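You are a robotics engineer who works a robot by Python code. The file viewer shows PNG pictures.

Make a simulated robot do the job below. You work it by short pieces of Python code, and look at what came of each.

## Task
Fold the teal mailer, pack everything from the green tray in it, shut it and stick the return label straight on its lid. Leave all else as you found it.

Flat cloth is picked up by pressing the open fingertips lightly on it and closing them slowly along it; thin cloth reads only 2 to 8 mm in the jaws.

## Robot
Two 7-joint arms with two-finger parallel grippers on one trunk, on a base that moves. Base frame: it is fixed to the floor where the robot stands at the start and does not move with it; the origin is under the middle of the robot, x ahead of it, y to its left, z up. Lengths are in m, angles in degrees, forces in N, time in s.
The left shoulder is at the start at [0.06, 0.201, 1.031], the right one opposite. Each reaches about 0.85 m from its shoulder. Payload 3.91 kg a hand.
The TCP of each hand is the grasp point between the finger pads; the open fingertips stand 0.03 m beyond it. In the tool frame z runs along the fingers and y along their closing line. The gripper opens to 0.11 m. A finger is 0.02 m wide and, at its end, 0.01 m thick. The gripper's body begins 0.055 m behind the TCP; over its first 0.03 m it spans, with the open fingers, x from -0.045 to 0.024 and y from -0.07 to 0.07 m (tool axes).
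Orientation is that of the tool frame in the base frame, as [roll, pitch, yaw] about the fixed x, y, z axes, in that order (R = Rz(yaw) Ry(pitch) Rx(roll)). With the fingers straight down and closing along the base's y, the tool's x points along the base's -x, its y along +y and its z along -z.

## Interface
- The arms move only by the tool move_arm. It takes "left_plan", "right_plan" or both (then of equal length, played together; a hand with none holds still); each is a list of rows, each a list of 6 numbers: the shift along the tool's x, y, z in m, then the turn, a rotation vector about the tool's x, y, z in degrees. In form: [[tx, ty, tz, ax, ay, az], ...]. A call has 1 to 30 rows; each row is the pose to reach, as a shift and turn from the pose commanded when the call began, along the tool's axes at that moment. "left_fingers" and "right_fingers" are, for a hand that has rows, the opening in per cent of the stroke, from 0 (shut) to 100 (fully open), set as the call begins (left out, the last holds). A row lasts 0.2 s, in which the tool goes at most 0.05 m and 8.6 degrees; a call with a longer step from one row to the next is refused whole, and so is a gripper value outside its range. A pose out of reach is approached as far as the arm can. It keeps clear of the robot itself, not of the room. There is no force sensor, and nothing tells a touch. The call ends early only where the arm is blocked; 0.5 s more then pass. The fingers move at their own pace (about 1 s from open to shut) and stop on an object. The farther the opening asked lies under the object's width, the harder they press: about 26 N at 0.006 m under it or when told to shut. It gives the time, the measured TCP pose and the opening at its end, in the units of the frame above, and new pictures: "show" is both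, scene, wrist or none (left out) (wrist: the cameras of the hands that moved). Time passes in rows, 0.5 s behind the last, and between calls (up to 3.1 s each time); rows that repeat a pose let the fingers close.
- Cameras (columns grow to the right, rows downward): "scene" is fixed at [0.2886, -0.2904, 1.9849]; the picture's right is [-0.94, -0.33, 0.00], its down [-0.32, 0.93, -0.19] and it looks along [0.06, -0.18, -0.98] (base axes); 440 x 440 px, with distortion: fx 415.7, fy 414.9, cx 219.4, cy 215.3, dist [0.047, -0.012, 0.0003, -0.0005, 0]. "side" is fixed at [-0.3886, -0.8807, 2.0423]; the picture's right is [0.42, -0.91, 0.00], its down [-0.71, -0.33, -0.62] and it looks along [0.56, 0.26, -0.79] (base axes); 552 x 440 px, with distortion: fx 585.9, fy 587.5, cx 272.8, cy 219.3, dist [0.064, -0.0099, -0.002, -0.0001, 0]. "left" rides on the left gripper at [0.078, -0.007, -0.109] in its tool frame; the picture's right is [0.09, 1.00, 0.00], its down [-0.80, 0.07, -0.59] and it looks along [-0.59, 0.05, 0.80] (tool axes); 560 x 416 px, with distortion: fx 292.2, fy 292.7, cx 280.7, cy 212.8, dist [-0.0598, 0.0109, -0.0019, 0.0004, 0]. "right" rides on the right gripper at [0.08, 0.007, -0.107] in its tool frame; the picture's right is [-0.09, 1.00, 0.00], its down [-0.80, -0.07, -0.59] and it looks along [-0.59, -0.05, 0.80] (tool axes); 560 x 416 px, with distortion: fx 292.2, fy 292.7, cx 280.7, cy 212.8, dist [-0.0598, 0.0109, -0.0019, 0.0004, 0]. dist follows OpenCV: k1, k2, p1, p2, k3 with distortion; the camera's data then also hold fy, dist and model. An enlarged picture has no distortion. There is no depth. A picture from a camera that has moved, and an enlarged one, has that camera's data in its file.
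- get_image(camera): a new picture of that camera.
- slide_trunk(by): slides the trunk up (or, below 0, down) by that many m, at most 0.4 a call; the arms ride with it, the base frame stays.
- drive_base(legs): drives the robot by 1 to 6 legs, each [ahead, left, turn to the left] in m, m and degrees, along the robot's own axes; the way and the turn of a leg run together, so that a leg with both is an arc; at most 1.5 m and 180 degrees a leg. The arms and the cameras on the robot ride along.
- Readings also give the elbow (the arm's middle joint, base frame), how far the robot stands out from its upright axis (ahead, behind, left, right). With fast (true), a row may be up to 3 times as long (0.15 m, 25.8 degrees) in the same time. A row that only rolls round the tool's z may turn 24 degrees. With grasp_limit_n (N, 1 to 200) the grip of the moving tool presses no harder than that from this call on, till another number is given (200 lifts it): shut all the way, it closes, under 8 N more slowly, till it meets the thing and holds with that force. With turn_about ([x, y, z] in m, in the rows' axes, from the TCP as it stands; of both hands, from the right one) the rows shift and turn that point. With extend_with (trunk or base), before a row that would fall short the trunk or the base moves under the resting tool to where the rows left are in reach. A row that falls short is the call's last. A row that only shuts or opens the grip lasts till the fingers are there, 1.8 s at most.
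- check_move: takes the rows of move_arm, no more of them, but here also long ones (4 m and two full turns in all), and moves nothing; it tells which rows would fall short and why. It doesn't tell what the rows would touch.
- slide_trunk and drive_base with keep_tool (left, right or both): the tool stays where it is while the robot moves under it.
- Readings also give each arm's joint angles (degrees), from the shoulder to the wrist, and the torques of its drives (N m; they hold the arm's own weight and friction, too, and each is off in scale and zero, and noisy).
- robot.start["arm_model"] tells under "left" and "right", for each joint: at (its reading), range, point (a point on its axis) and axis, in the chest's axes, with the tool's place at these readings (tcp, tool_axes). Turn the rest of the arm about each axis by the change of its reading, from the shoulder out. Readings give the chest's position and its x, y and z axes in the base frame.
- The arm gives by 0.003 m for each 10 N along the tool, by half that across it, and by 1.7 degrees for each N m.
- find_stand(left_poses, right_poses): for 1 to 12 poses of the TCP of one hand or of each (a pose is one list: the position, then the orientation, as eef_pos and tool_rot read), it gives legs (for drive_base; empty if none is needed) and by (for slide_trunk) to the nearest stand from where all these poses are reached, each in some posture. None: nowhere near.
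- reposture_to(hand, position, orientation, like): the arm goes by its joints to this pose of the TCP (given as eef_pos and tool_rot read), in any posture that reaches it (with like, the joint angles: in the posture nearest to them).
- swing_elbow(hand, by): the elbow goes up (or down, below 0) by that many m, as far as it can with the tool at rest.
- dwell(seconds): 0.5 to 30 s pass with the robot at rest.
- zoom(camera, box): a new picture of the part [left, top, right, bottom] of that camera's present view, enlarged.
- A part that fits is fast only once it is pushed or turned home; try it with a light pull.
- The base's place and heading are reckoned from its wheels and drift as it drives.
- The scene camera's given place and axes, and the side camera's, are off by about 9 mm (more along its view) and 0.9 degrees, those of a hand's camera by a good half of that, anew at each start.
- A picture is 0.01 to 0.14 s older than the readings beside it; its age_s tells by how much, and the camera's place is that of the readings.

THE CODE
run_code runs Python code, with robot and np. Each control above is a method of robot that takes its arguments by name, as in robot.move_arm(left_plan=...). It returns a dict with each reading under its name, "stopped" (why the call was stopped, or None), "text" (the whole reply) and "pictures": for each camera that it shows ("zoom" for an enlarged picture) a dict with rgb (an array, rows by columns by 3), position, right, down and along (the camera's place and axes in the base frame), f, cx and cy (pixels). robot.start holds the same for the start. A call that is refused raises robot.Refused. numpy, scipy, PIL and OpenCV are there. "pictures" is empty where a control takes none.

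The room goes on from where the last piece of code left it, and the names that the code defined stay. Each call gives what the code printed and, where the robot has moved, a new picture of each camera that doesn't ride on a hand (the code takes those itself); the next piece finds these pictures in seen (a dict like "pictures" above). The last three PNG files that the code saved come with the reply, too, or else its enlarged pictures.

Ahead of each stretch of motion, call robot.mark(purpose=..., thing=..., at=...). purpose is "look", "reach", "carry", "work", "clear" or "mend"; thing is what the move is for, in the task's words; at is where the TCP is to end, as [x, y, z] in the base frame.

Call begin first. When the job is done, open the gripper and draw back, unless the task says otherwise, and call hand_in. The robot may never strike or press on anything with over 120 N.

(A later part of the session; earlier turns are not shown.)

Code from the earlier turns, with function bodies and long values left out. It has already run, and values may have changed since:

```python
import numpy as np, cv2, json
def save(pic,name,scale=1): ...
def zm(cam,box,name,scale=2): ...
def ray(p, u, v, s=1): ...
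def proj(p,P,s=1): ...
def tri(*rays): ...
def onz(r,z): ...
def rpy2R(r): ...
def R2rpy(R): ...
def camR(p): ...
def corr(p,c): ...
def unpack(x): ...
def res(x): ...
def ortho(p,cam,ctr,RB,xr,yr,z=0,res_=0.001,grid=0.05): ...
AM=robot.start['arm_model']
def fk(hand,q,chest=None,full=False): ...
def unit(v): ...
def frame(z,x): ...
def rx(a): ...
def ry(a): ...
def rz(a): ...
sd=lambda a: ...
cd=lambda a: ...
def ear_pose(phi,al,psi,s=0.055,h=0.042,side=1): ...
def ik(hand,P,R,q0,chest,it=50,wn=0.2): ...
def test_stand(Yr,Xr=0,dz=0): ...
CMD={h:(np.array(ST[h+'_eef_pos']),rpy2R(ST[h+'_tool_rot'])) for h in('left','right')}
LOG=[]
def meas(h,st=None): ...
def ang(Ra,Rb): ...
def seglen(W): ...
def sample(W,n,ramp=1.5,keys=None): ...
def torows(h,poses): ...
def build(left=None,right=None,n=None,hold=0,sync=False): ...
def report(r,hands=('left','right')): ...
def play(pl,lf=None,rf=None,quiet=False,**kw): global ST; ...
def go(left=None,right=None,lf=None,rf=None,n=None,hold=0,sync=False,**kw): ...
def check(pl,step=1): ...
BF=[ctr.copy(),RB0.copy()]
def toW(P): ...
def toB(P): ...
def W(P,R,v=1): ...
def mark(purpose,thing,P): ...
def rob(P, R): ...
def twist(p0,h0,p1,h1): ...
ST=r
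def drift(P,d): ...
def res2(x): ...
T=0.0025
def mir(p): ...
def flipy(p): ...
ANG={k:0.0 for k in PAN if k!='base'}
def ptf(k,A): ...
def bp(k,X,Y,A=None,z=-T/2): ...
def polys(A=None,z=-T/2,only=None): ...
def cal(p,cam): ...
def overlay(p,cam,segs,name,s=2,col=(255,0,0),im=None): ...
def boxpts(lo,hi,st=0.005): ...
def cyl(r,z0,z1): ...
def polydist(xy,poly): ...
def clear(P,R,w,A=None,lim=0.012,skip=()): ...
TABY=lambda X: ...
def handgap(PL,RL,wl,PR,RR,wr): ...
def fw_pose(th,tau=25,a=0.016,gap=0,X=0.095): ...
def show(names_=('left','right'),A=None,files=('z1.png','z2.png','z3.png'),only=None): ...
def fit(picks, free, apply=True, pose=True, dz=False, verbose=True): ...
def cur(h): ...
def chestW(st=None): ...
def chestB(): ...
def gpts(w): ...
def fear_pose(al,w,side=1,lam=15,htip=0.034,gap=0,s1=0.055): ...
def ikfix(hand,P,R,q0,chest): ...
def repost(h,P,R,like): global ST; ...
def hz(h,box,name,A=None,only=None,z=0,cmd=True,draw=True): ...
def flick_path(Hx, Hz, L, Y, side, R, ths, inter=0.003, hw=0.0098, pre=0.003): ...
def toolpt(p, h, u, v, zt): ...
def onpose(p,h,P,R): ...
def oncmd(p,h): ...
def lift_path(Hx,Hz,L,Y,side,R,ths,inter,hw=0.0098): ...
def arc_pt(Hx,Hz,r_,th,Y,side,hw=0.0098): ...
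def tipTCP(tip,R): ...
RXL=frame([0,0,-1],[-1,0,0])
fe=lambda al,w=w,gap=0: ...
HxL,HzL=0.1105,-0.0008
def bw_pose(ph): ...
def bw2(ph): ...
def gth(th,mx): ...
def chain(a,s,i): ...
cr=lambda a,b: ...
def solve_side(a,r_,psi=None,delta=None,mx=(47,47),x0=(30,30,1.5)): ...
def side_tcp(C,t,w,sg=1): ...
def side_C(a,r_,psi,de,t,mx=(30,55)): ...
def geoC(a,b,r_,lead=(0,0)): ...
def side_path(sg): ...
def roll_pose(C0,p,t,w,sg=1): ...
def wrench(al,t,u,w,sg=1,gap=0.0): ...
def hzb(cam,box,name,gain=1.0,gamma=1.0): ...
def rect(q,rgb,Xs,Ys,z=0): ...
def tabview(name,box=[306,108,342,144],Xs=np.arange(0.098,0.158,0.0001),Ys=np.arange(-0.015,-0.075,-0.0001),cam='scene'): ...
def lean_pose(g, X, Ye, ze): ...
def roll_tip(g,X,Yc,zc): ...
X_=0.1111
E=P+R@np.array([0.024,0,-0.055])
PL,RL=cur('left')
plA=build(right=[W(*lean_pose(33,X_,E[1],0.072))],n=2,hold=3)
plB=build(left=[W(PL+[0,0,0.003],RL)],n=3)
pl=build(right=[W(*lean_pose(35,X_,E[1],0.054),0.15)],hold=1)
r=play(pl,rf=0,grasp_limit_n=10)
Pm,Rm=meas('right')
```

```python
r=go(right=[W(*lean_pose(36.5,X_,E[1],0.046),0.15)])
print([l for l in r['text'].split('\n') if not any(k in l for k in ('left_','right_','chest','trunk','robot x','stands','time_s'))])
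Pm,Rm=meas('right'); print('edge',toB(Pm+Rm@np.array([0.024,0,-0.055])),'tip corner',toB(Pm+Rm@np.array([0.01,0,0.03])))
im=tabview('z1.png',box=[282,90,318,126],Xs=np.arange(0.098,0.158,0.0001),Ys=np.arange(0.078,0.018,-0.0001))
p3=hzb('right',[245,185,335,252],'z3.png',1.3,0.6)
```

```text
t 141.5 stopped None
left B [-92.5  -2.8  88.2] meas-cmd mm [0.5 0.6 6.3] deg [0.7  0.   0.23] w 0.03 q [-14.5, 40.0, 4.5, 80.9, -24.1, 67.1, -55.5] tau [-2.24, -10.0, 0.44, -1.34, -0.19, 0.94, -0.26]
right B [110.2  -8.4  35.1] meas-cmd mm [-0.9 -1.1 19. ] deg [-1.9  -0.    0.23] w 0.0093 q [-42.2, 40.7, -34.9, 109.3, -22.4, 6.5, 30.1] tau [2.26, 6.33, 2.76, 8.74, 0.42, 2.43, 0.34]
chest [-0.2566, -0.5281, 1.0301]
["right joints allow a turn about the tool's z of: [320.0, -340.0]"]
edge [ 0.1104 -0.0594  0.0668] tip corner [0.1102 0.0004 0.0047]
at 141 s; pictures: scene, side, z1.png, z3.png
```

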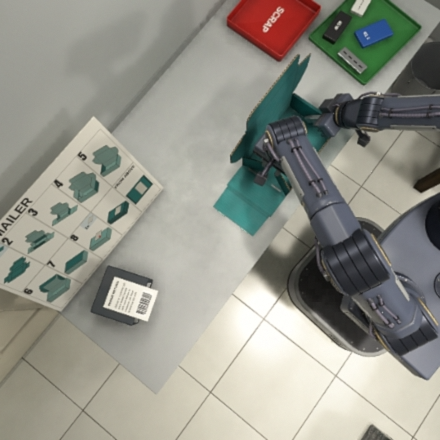

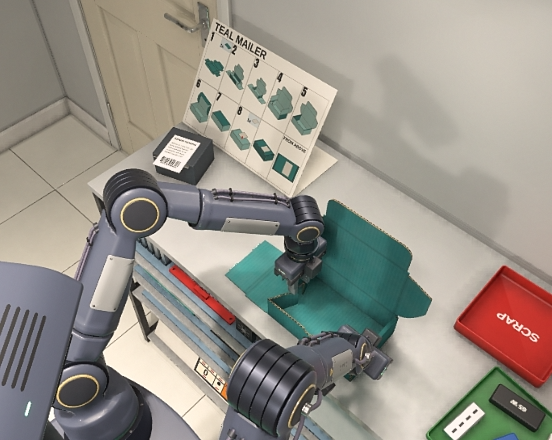

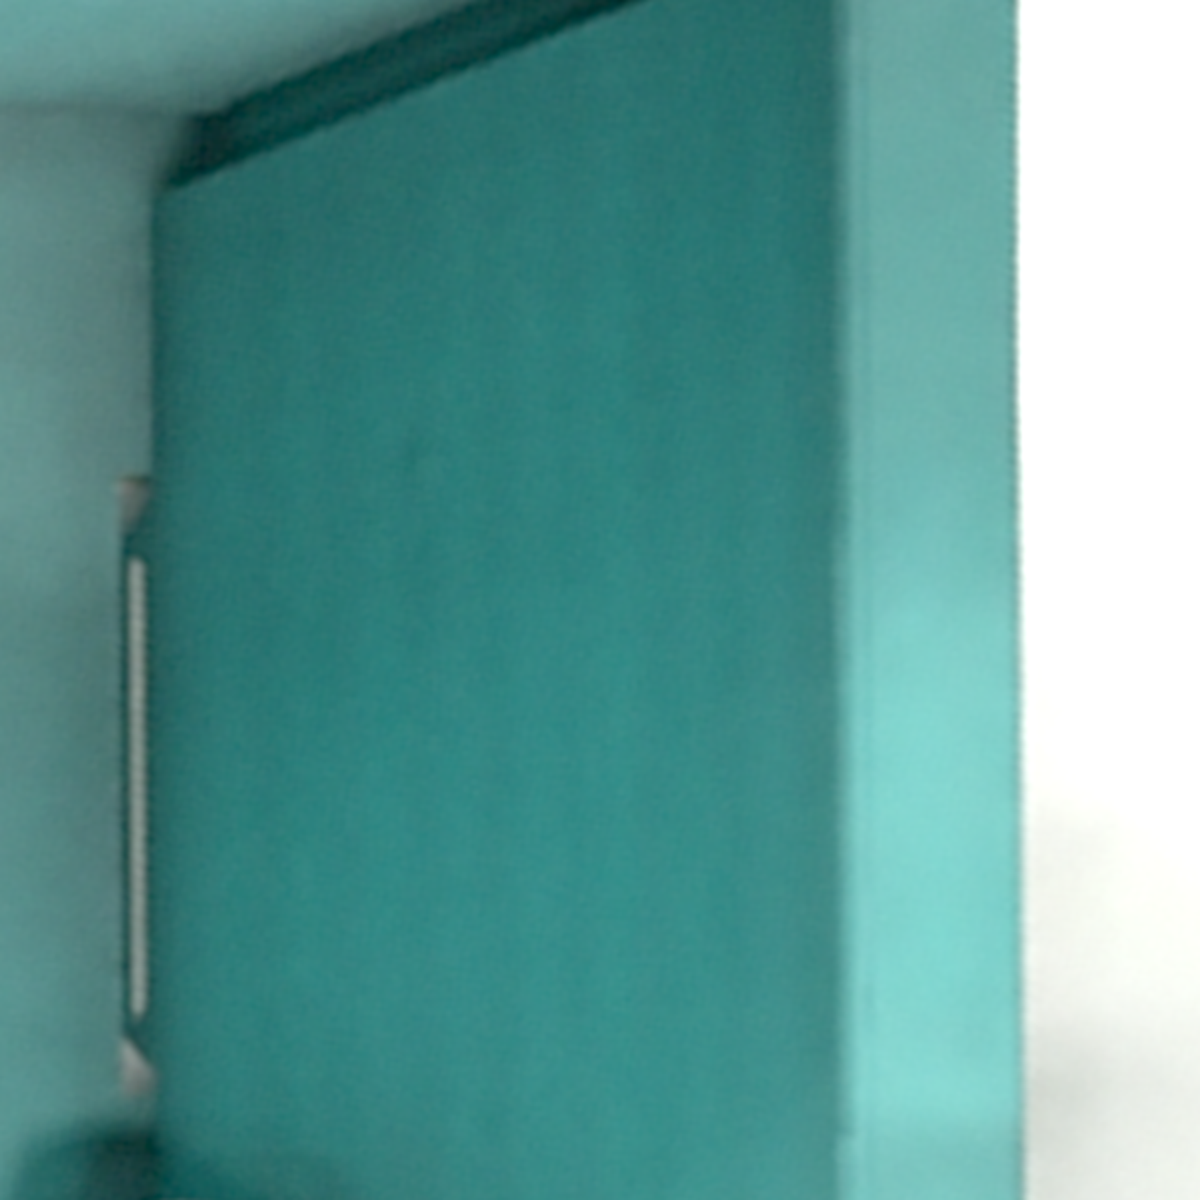

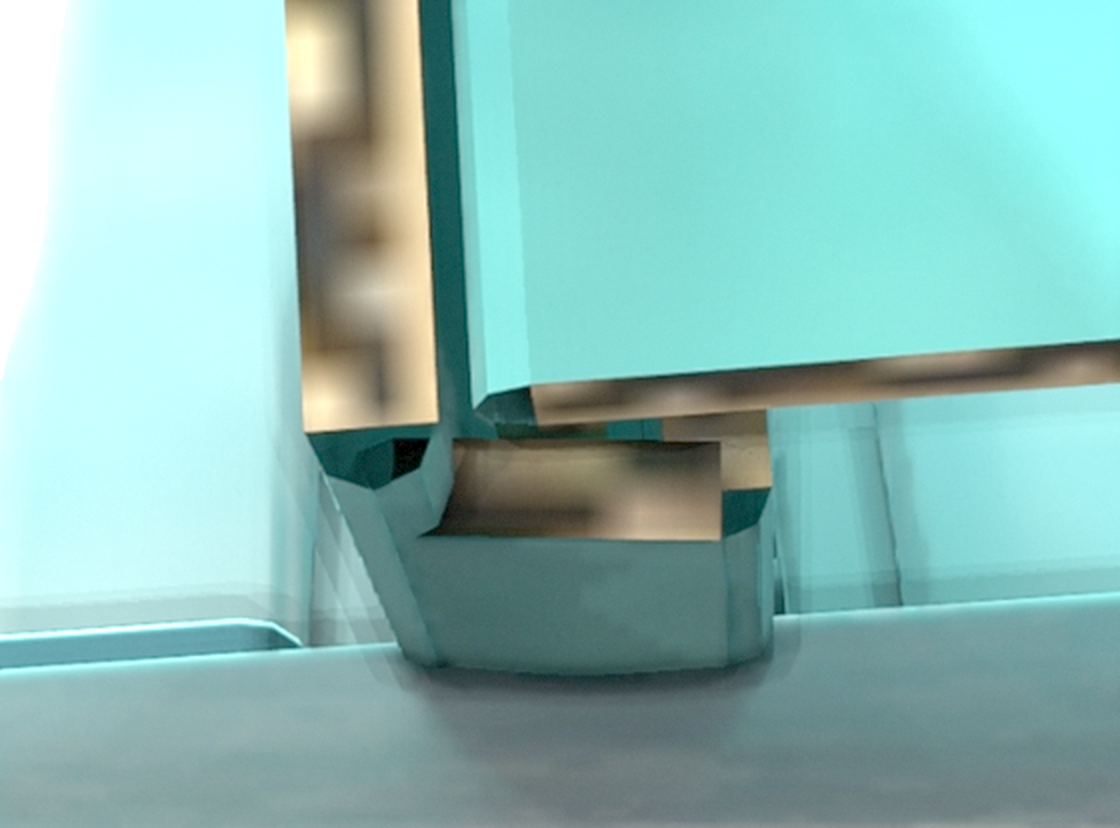

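```python
mark('work','teal mailer: check of the right tabs',toW(lean_pose(33,X_,E[1],0.071)[0]))
pl=build(right=[W(*lean_pose(33,X_-0.0005,E[1],0.071),0.25)])
r=play(pl,rf=100*0.022/0.11)
print([l for l in r['text'].split('\n') if not any(k in l for k in ('left_','right_','chest','trunk','robot x','stands','time_s'))])
im=tabview('z1.png',box=[282,90,318,126],Xs=np.arange(0.098,0.158,0.0001),Ys=np.arange(0.078,0.018,-0.0001))
p3=hzb('right',[220,160,360,265],'z3.png',1.3,0.6); p2=hzb('side',[380,305,410,335],'z2.png',1.2,0.7)
```

```text
t 142.9 stopped None
left B [-92.4  -2.5  88.2] meas-cmd mm [0.6 0.9 6.3] deg [0.2  0.1  0.23] w 0.03 q [-14.6, 39.8, 4.6, 81.0, -24.0, 67.6, -55.6] tau [-2.31, -10.55, 0.48, -2.22, -0.39, 0.22, -0.22]
right B [110.9  -9.   37.6] meas-cmd mm [ 0.3  0.3 -0.3] deg [-0.2  -0.08 -0.22] w 0.0222 q [-41.5, 39.4, -33.5, 108.6, -21.9, 10.0, 29.2] tau [-4.07, -11.24, 0.32, -4.66, -0.01, -0.48, -0.02]
chest [-0.2556, -0.5308, 1.0306]
["right joints allow a turn about the tool's z of: [230.0, -240.0]"]
at 143 s; pictures: scene, side, z1.png, z3.png, z2.png
```

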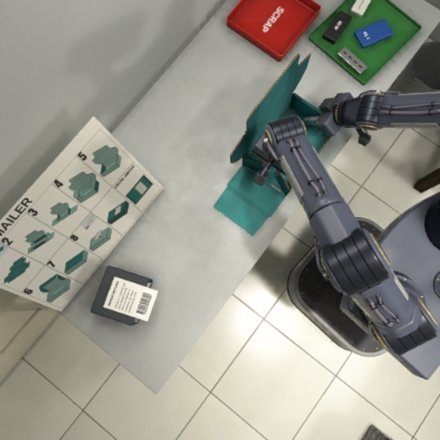

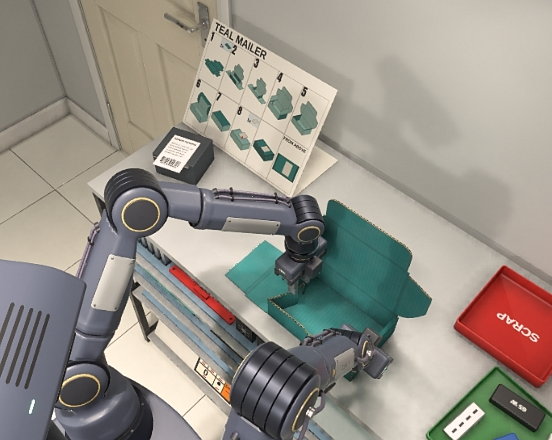

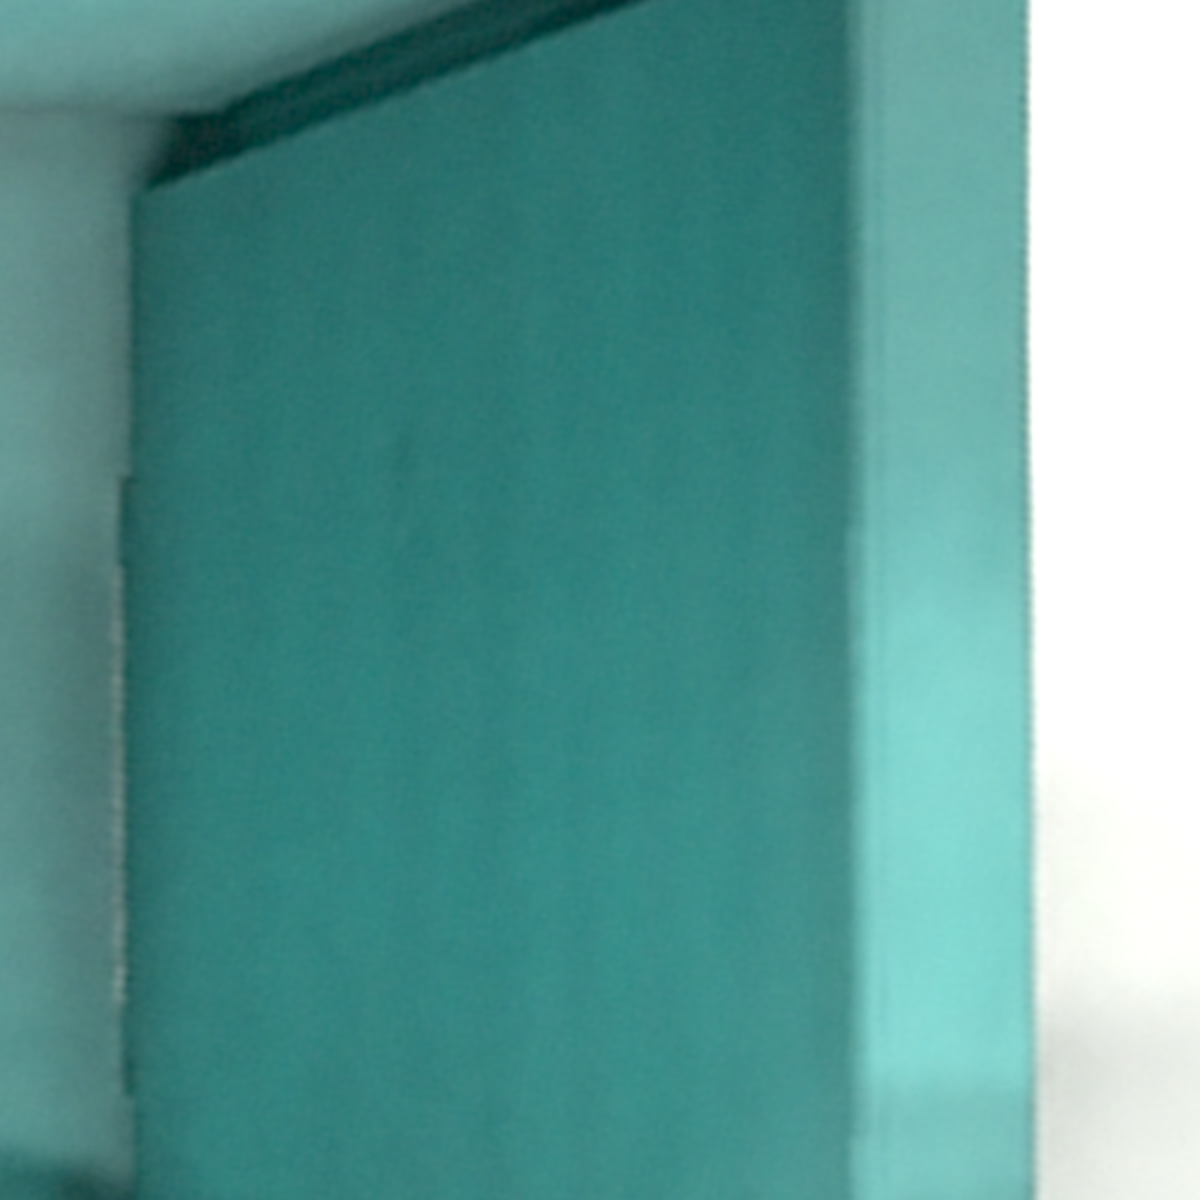

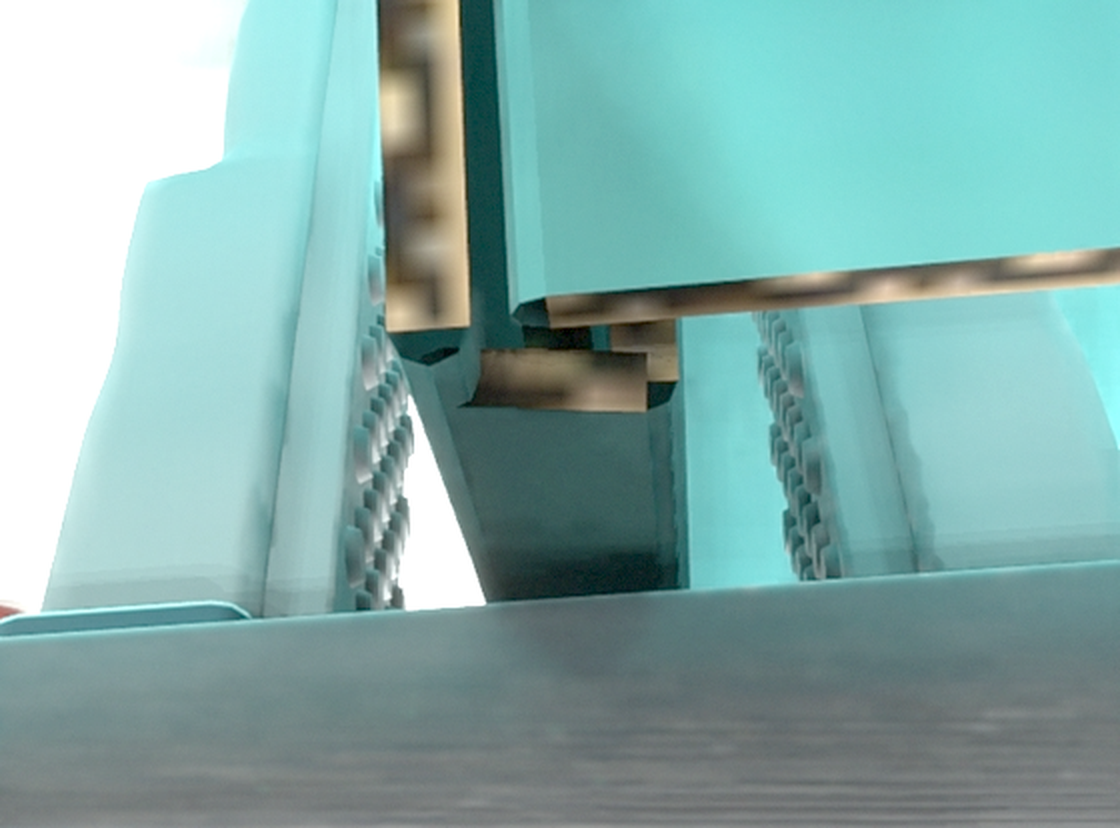

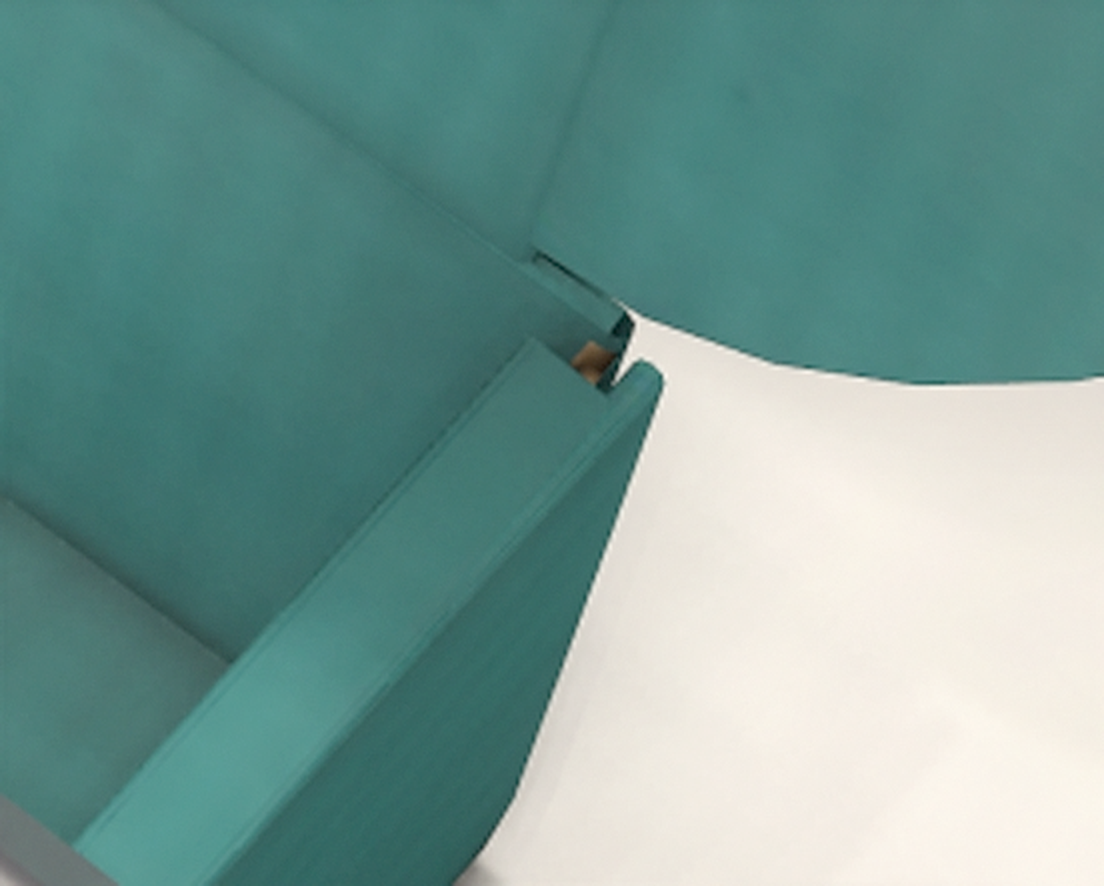

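```python
PL,RL=cur('left')
plA=build(right=[W(*lean_pose(35,X_-0.0005,E[1],0.0555),0.2)]); plB=build(left=[W(PL+[0,0,0.014],RL,0.15),W(PL+[-0.004,0,0.029],RL,0.5)])
a_=[CMD['right']]*2+plA['right']; b_=[CMD['left']]*(len(a_)-1)+plB['left']; a_+=[a_[-1]]*(len(b_)-len(a_))
mark('clear','teal mailer: left ears',b_[-1][0])
r=play({'right':a_,'left':b_},rf=0,grasp_limit_n=200)
ANG.update(oR=90,sR=85,iR=95,fw=85,bw=85,eBL=82,eFL=88)
pS=hz('side',[220,170,480,410],'z1.png',ANG); pL=hz('left',[0,0,560,416],'z2.png',ANG); pC=hz('scene',[200,50,400,250],'z3.png',ANG)
```

```text
t 145.8 stopped None
left B [-97.7  -4.7 110.5] meas-cmd mm [-0.7 -1.3 -0.4] deg [-0.    0.3   0.33] w 0.0311 q [-14.8, 38.2, 4.9, 79.2, -23.6, 71.2, -56.5] tau [-4.55, -14.9, 2.4, -5.69, -0.05, 0.03, -0.23]
right B [110.   -9.2  38. ] meas-cmd mm [-0.6 -1.  13.8] deg [-0.3  -0.    0.23] w 0.0091 q [-42.6, 40.3, -35.1, 109.4, -22.1, 6.9, 29.8] tau [0.36, 0.6, 1.82, 3.02, 0.31, 1.43, 0.16]
chest [-0.2575, -0.5292, 1.0309]
at 146 s; pictures: scene, side, z1.png, z2.png, z3.png
```

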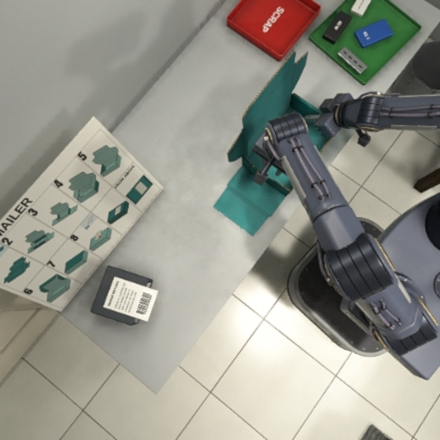

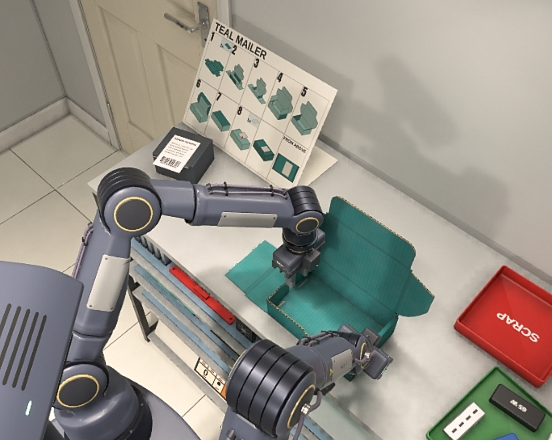

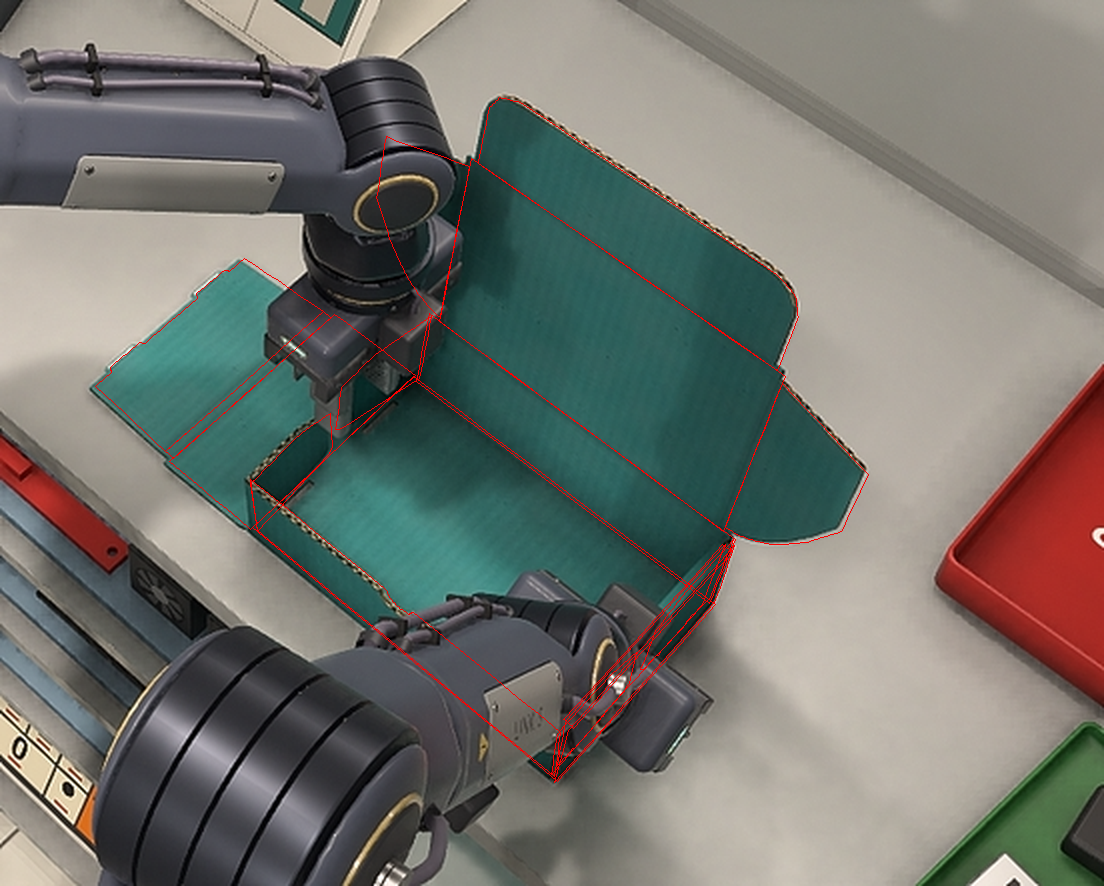

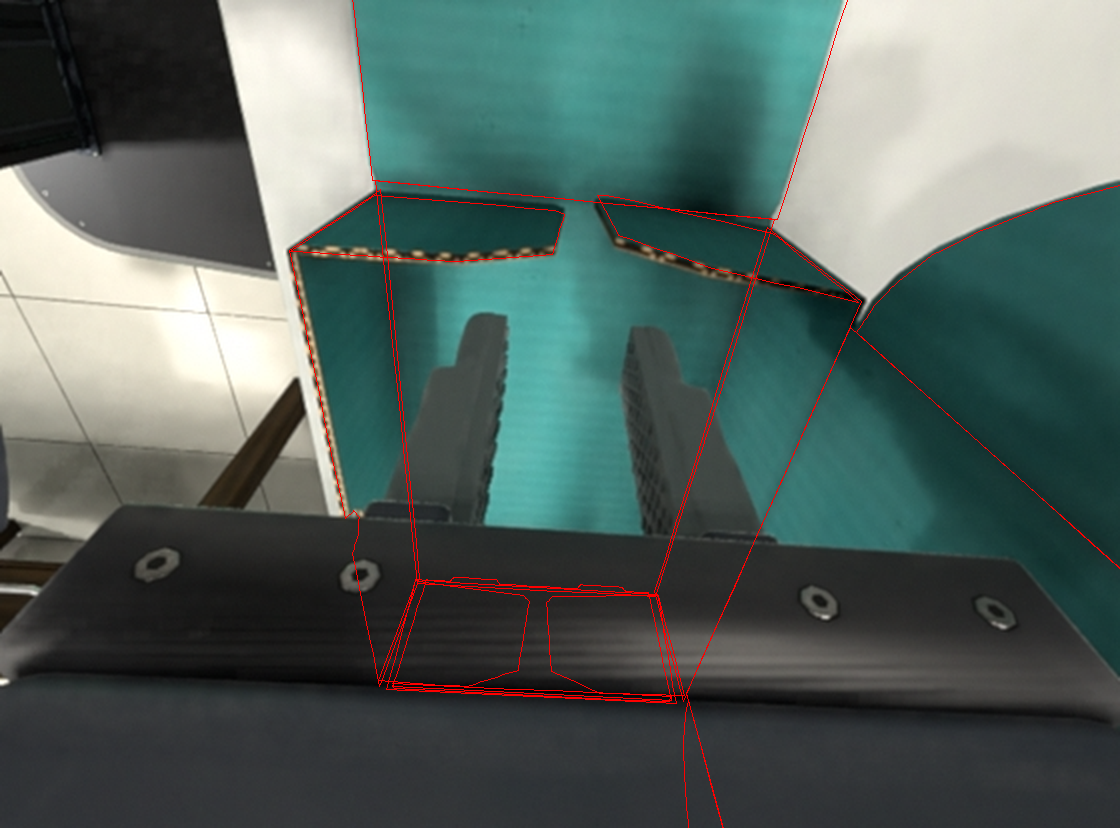

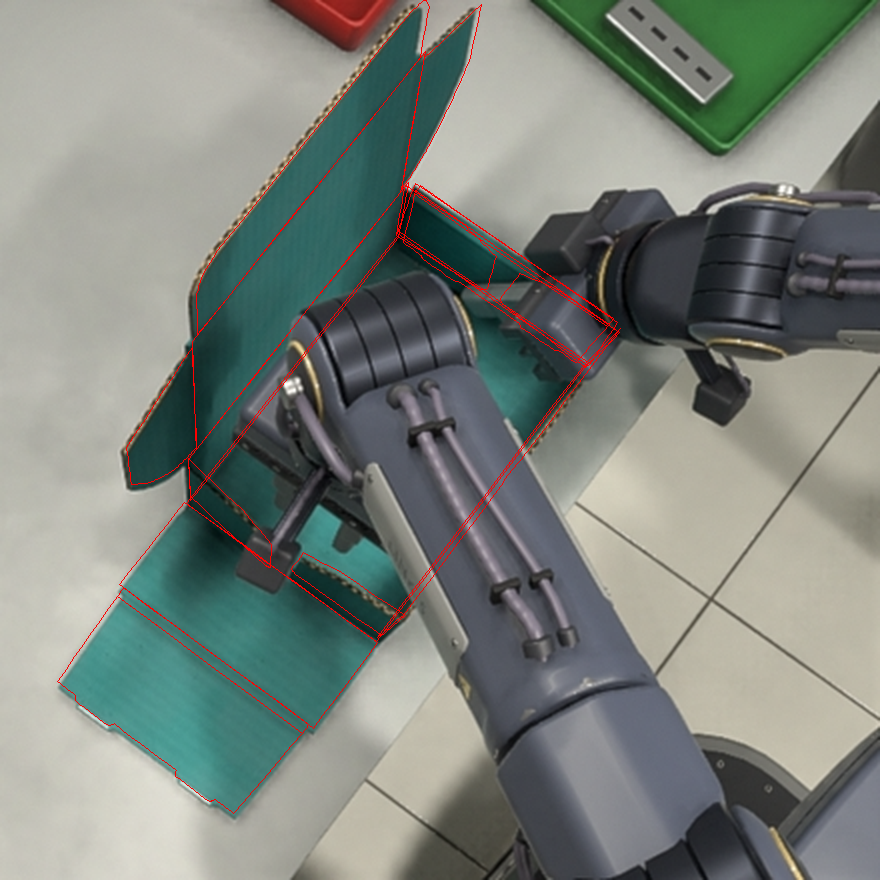

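```python
pk=[('side',pS,239,260,'iL',-257.4,68.3,0),('side',pS,90,389,'iL',-257.4,-68.3,0),('side',pS,164,463,'oL',-184.5,-75.5,0),('side',pS,249,481,'fw',-113,-142.2,-T/2),('side',pS,864,472,'dR',164,260,-T/2),
('scene',pC,59,686,'iL',-257.4,68.3,0),('scene',pC,237,818,'iL',-257.4,-68.3,0),('scene',pC,122,587,'oL',-184.5,75.5,0),('scene',pC,313,733,'oL',-184.5,-75.5,0),('scene',pC,123,452,'dL',-164,260,-T/2),('scene',pC,475,9,'dR',164,260,-T/2),
('left',pL,294,248,'fw',-113,-142.2,-T/2),('left',pL,556,251,'eFL',-183,-124.5,-T/2),('left',pL,616,243,'eBL',-183,124.5,-T/2)]
s=fit(pk,['fw','bw','eFL','eBL'],apply=True)
YF=-0.008
lw=[W([-0.16,YF,0.108],RXL),W([-0.25,YF,0.065],RXL),W([-0.2715,YF,0.035],RXL,0.5)]
mark('reach','teal mailer: left side wall',lw[-1][0])
r=go(left=lw,lf=0)
pL=hz('left',[0,0,560,416],'z1.png',ANG); pL2=hz('left',[200,100,360,220],'z2.png',ANG)
```

```text
shift mm [-1.7 -1.4 -0. ] yaw 0.31 {'fw': np.float64(88.0), 'bw': np.float64(84.7), 'eFL': np.float64(90.4), 'eBL': np.float64(86.1)} res mm [0.7 0.9 0.9 2.1 1.4 0.4 0.5 1.9 1.6 0.9 2.1 1.4 0.3 1.7]
t 148.5 stopped None
left B [-272.2   -8.4   34.8] meas-cmd mm [-0.7 -0.4 -0.2] deg [-0.    0.3   0.02] w 0.0001 q [5.9, 32.7, 0.8, 90.9, -24.9, 57.1, -76.1] tau [-4.67, -14.26, 2.26, -5.02, -0.1, 0.0, -0.19]
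right B [111.6  -8.2  37.7] meas-cmd mm [-0.6 -0.9 13.5] deg [ 0.1  -0.08  0.17] w 0.0091 q [-42.8, 40.5, -35.5, 109.6, -22.0, 6.4, 29.9] tau [-0.09, 0.59, 1.45, 3.02, 0.32, 1.17, 0.23]
chest [-0.2573, -0.5289, 1.0309]
at 149 s; pictures: scene, side, z1.png, z2.png
```

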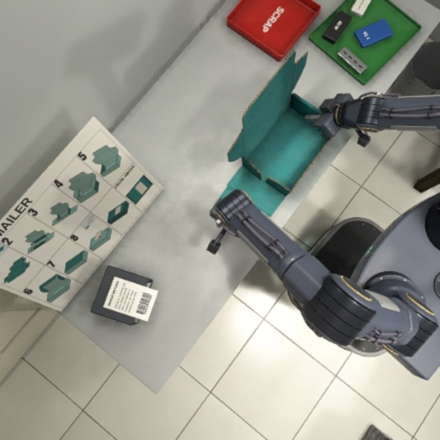

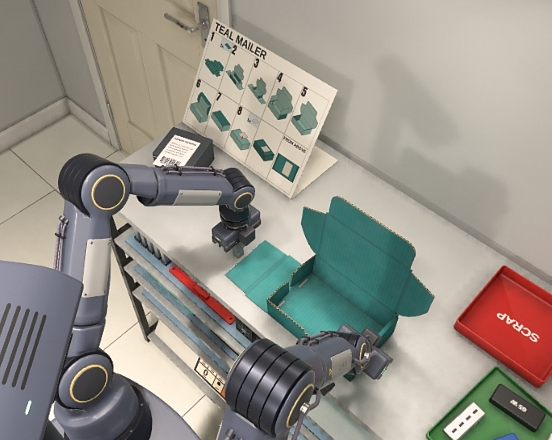

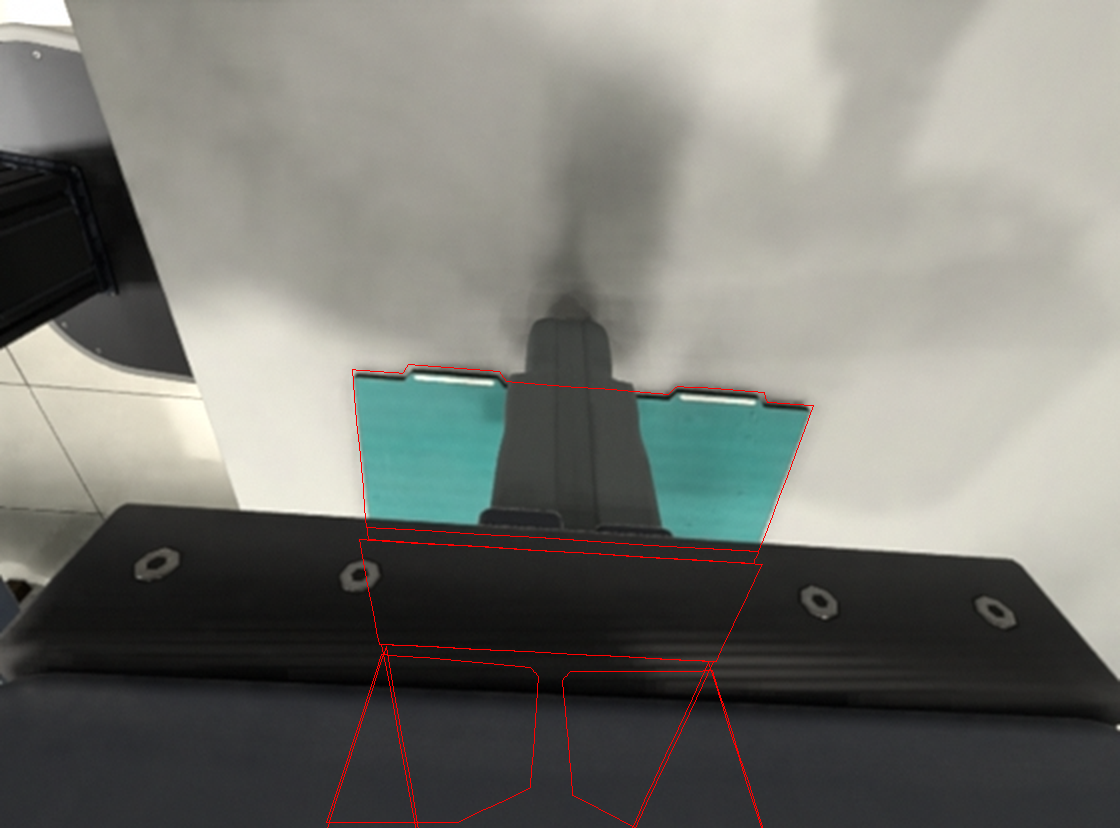

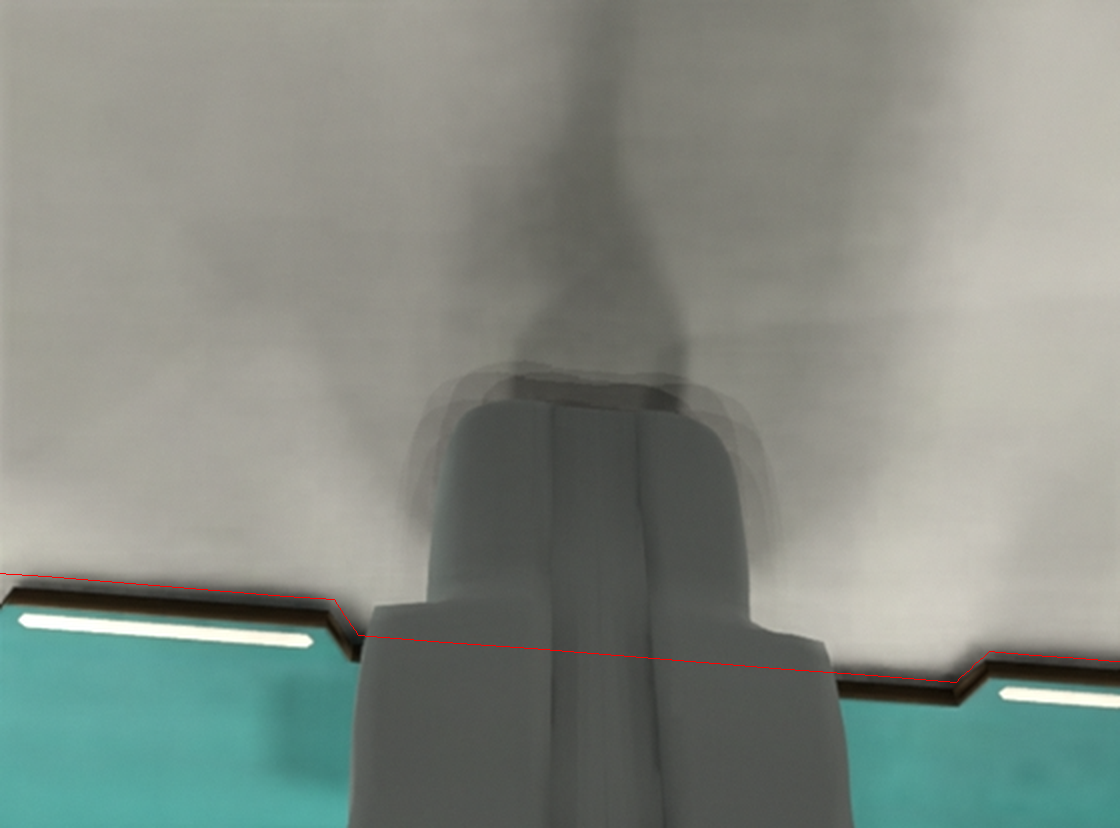

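```python
pk=[('left',pL,355,378,'iL',-257.4,-68.3,0),('left',pL,809,409,'iL',-257.4,68.3,0),('left',pL2,350,661,'iL',-257.4,-24,0),('left',pL2,958,705,'iL',-257.4,24,0),('left',pL2,328,625,'iL',-260.5,-26,0),('left',pL2,986,677,'iL',-260.5,26,0)]
s=fit(pk,[],apply=False,dz=True); s0=fit(pk,[],apply=False,dz=False)
for x in (s.x,s0.x): print('edge X',(-0.2574+x[0]-np.radians(x[2])*YF),'dz',x[3])
print(HxL,HzL)
for t_,c_,r_ in LOG[-45:]:
    P=toB(c_['left'][0])
    if P[2]<0.04 and P[0]<-0.17: print(t_,np.round(P*1000,1),np.round(1000*BF[1].T@(np.array(r_['left_eef_pos'])-c_['left'][0]),1))
```

```text
shift mm [ 2.5  2.2 -0.4] yaw 0.51 {} res mm [0.3 0.6 0.6 0.8 0.4 0.5]
shift mm [ 2.3  2.1 -0. ] yaw 0.5 {} res mm [0.6 0.8 0.5 0.7 0.3 0.4]
edge X -0.2547985173008166 dz -0.0004373033589510747
edge X -0.2550493787170125 dz -3.104628317662447e-10
0.1105 -0.0008
72.0 [-188.8  108.3   37. ] [-1.2 -1.2  0.4]
73.5 [-179.8  106.9   26. ] [-7.2 -0.7  2.4]
79.8 [-186.8  103.2   35. ] [-1.6 -0.6  0.1]
81.6 [-177.   105.4   27.6] [-7.6 -0.5  1.7]
148.5 [-271.5   -8.    35. ] [-0.7 -0.4 -0.2]
at 149 s; pictures: none, as the robot has not moved
```

```python
Ex=0.2549; HxW=Ex-0.0661; HzW=-T/2-0.0002
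mark('work','teal mailer: left side wall',toW(arc_pt(HxW,HzW,0.0606,30,YF,-1)))
r=go(left=[W([-(Ex+0.0098+0.0015),YF,0.0268],RXL,0.15),W([-(Ex+0.0098-0.0065),YF,0.0274],RXL,0.08)],hold=2)
r=go(left=[W(arc_pt(HxW,HzW,0.0600,th,YF,-1),RXL,v) for th,v in ((3,0.035),(6,0.06),(12,0.12),(20,0.18),(30,0.2))])
ANG['iL']=30
pS=hz('side',[210,210,350,350],'z1.png',ANG); pL=hz('left',[0,0,560,416],'z2.png',ANG)
```

```text
t 150.4 stopped None
left B [-265.9   -9.2   28.9] meas-cmd mm [-7.7 -1.2  1.5] deg [-0.1   0.9   0.32] w 0.0001 q [4.8, 33.6, 0.4, 91.4, -25.7, 56.2, -74.0] tau [-10.82, -9.94, 7.88, -3.15, 2.56, -1.14, -0.17]
right B [112.1  -7.5  38.5] meas-cmd mm [-0.2 -0.2 14.3] deg [-0.2  -0.16  0.12] w 0.0091 q [-42.6, 40.5, -35.4, 109.5, -22.1, 6.6, 29.8] tau [-2.08, 0.87, 2.89, 3.35, 0.41, 0.65, 0.23]
chest [-0.2574, -0.5274, 1.0294]
t 152.7 stopped None
left B [-257.7   -8.3   58.7] meas-cmd mm [-6.5 -0.3  1.2] deg [-0.    0.8   0.22] w 0.0001 q [3.1, 31.1, 1.3, 89.8, -24.9, 60.8, -73.7] tau [-9.39, -10.6, 7.05, -3.18, 2.38, -0.83, -0.17]
right B [112.4  -7.5  38.1] meas-cmd mm [ 0.1 -0.2 13.9] deg [-0.4  -0.16  0.12] w 0.0091 q [-42.5, 40.5, -35.2, 109.4, -22.0, 6.8, 29.8] tau [-1.3, 0.09, 3.6, 2.64, 0.36, 1.27, 0.17]
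chest [-0.2574, -0.5277, 1.0294]
at 153 s; pictures: scene, side, z1.png, z2.png
```

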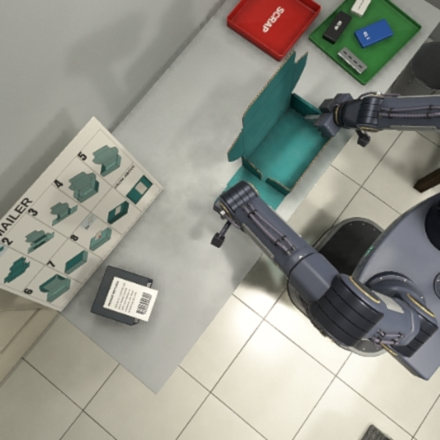

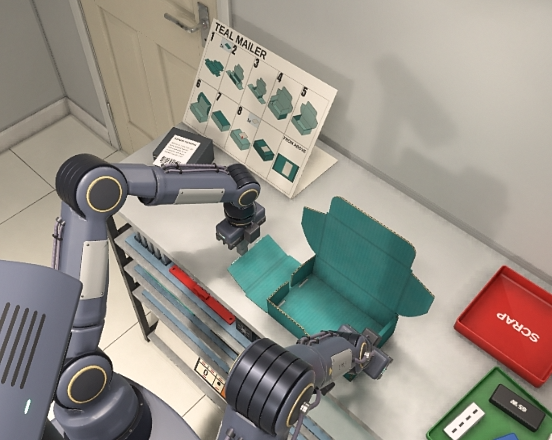

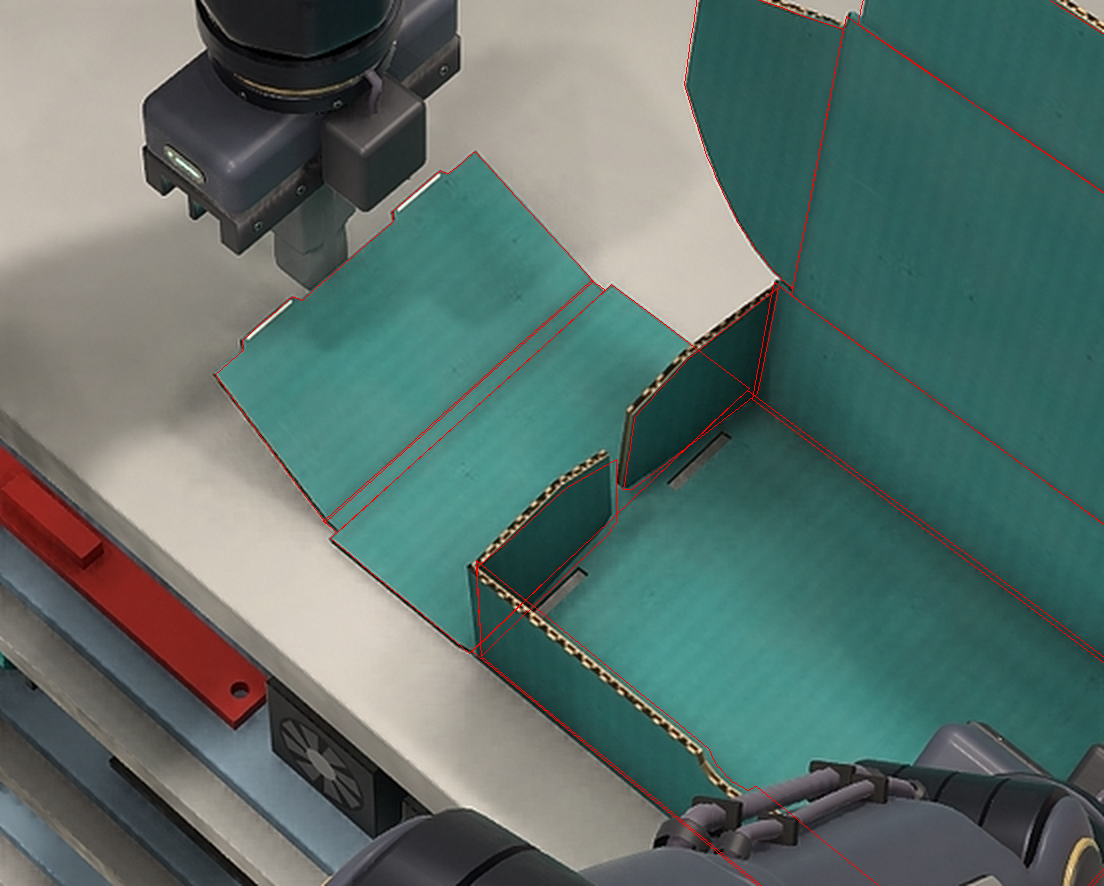

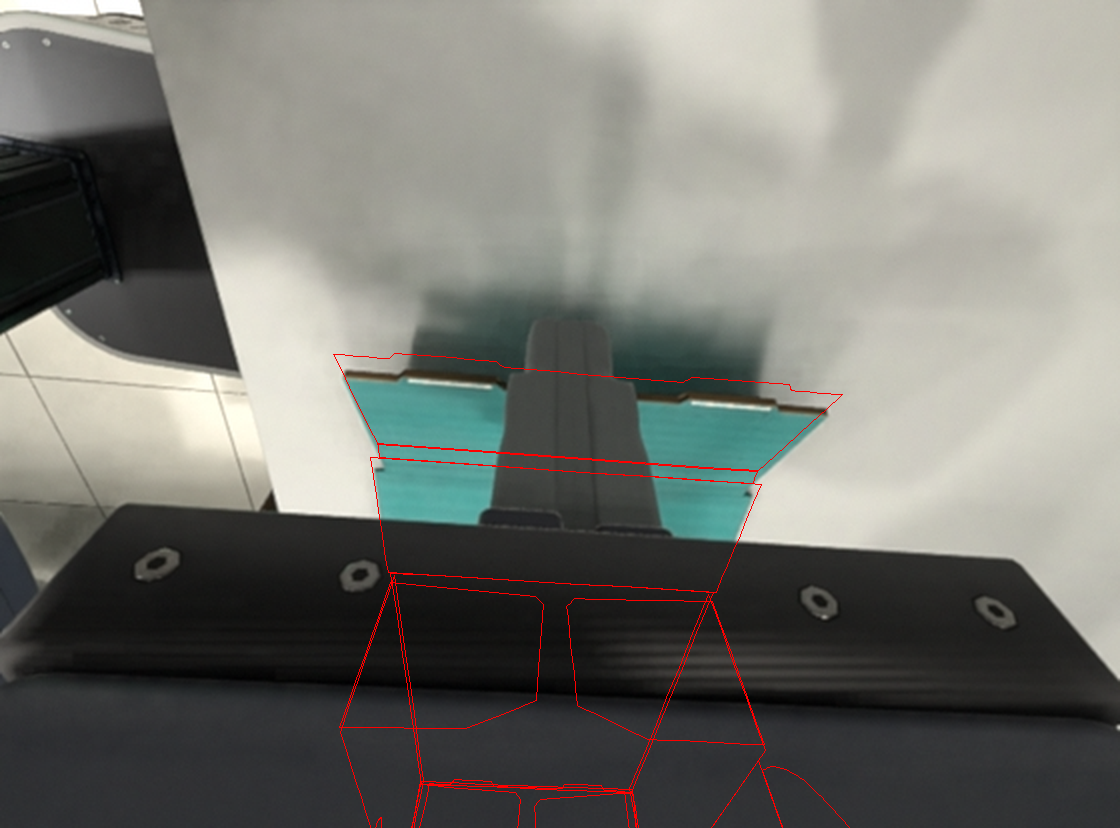

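```python
ANG['fw']=85.5
def Lpose(tip2,t,psi,Y,dx):
    R=ry(-t)@rz(psi)@RXL; return np.array([-tip2[0]+dx,Y,tip2[1]])-0.03*R[:,2],R
hwf=lambda psi:0.0098+0.0075*(cd(psi)+sd(psi)-1)
def Ledge(a,p,t,psi,d,pre,Y,dx=0.0024):
    b=p-a; s_=0.15*b; h0,h1,h2,dd,n=chain(a,s_,b-s_); c=h2+0.0661*dd+T/2*n
    nf=np.array([cd(180-t),sd(180-t)]); u=np.array([cd(90-t),sd(90-t)])
    return Lpose(c-(hwf(psi)-pre)*nf-d*u,t,psi,Y,dx)
def Lcorn(a,b,r_,t,psi,Y,dx=0.0018):
    s_=0.25*b; h0,h1,h2,dd,n=chain(a,s_,b-s_); C=h2+r_*dd+(T/2+0.0035)*n+[-0.001,0]; u=np.array([cd(90-t),sd(90-t)])
    return Lpose(C+(hwf(psi)-0.0035)*np.array([cd(t),-sd(t)])-0.0035*u,t,psi,Y,dx)
print(np.round(cur('left')[0]*1000,1),np.round(Ledge(0,30,0,0,0.0035,0.0053,YF)[0]*1000,1))
LP=[(Ledge(0,40,5,0,0.004,0.005,YF),0.5),(Ledge(0,50,10,0,0.005,0.0045,YF),0.5),(Ledge(0,58,15,0,0.006,0.004,YF),0.5),(Ledge(0,62,15,0,0.012,0.003,YF),0.15),(Ledge(0,64,15,0,0.018,0.003,YF),0.15)]
LP2=[(Ledge(8,64,15,18,0.018,0.002,-0.006),1),(Ledge(16,66,15,36,0.018,0.0015,-0.004),1),(Lcorn(24,55,0.052,12,54,-0.002),1),(Lcorn(33,62,0.051,7,72,0),1),(Lcorn(41,70,0.050,0,90,0.002),1)]
for (P,R),v in LP+LP2: print(np.round(P*1000,1))
pl=build(left=[W(P,R,v) for (P,R),v in LP+LP2]); print(len(pl['left'])); r=check(pl)
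q0=ST['left_joint angles']
for (P,R),v in LP2:
    q0,e1,e2,pp=ik('left',P,R,q0,chestB()); print(np.round(q0),np.round(pp[3],3))
print(AM['left']['range'])
```

```text
[-251.2   -8.    57.5] [-251.2   -8.    57.8]
[-247.3   -8.    66.5]
[-241.8   -8.    73.2]
[-236.7   -8.    76.9]
[-232.2   -8.    73.3]
[-228.6   -8.    68.6]
[-230.6   -6.    78.1]
[-227.7   -4.    88.8]
[-210.3   -2.   104.8]
[-186.9    0.   117.5]
[-161.3    2.   124.2]
20
every row is in reach
[  4.  30.  -1.  87.  -5.  61. -70.] [-0.334 -0.279  0.419]
[  3.  30.  -2.  86.  -5.  63. -51.] [-0.332 -0.281  0.421]
[ -0.  29.  -1.  85.  -9.  65. -27.] [-0.322 -0.282  0.425]
[ -5.  31.   0.  83. -14.  68.  -2.] [-0.307 -0.278  0.427]
[-11.  34.   1.  80. -21.  72.  25.] [-0.285 -0.268  0.425]
[[-129.0, 129.0], [-84.0, 118.0], [-147.0, 147.0], [2.0, 152.0], [-164.0, 164.0], [-115.0, 115.0], [-172.0, 172.0]]
at 153 s; pictures: scene, side
```

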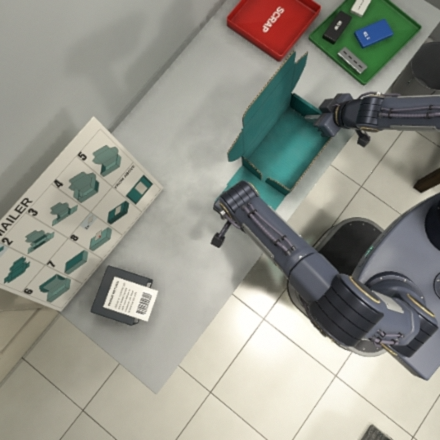

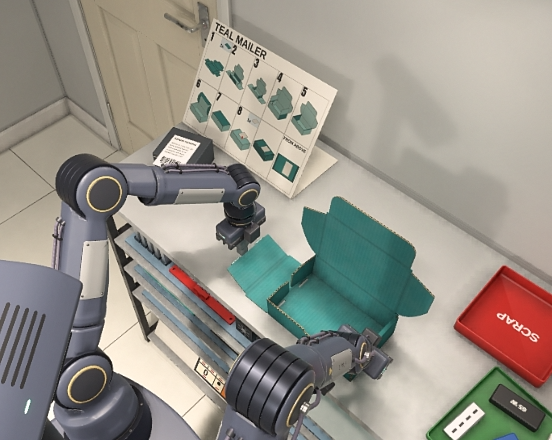

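```python
mark('work','teal mailer: left side wall',toW(LP2[-1][0][0]))
r=go(left=[W(P,R,v) for (P,R),v in LP])
ANG.update(oL=0,sL=10,iL=54)
pS=hz('side',[210,200,350,340],'z1.png',ANG); pC=hz('scene',[195,140,295,240],'z2.png',ANG); pL=hz('left',[0,0,560,416],'z3.png',ANG)
```

```text
t 154.5 stopped None
left B [-230.5   -8.5   71. ] meas-cmd mm [-1.9 -0.5  2.4] deg [-0.1   0.2   0.29] w 0.0001 q [11.1, 30.1, 8.0, 89.1, -10.7, 59.7, -83.4] tau [-5.29, -12.88, 3.52, -4.0, 0.58, 0.03, -0.19]
right B [113.3  -8.1  38.2] meas-cmd mm [ 1.  -0.7 14. ] deg [-0.5  -0.16  0.22] w 0.0091 q [-42.5, 40.5, -35.1, 109.3, -22.0, 7.0, 29.8] tau [-1.63, -0.09, 2.34, 2.75, 0.36, 0.75, 0.19]
chest [-0.2561, -0.5288, 1.0295]
at 155 s; pictures: scene, side, z1.png, z2.png, z3.png
```

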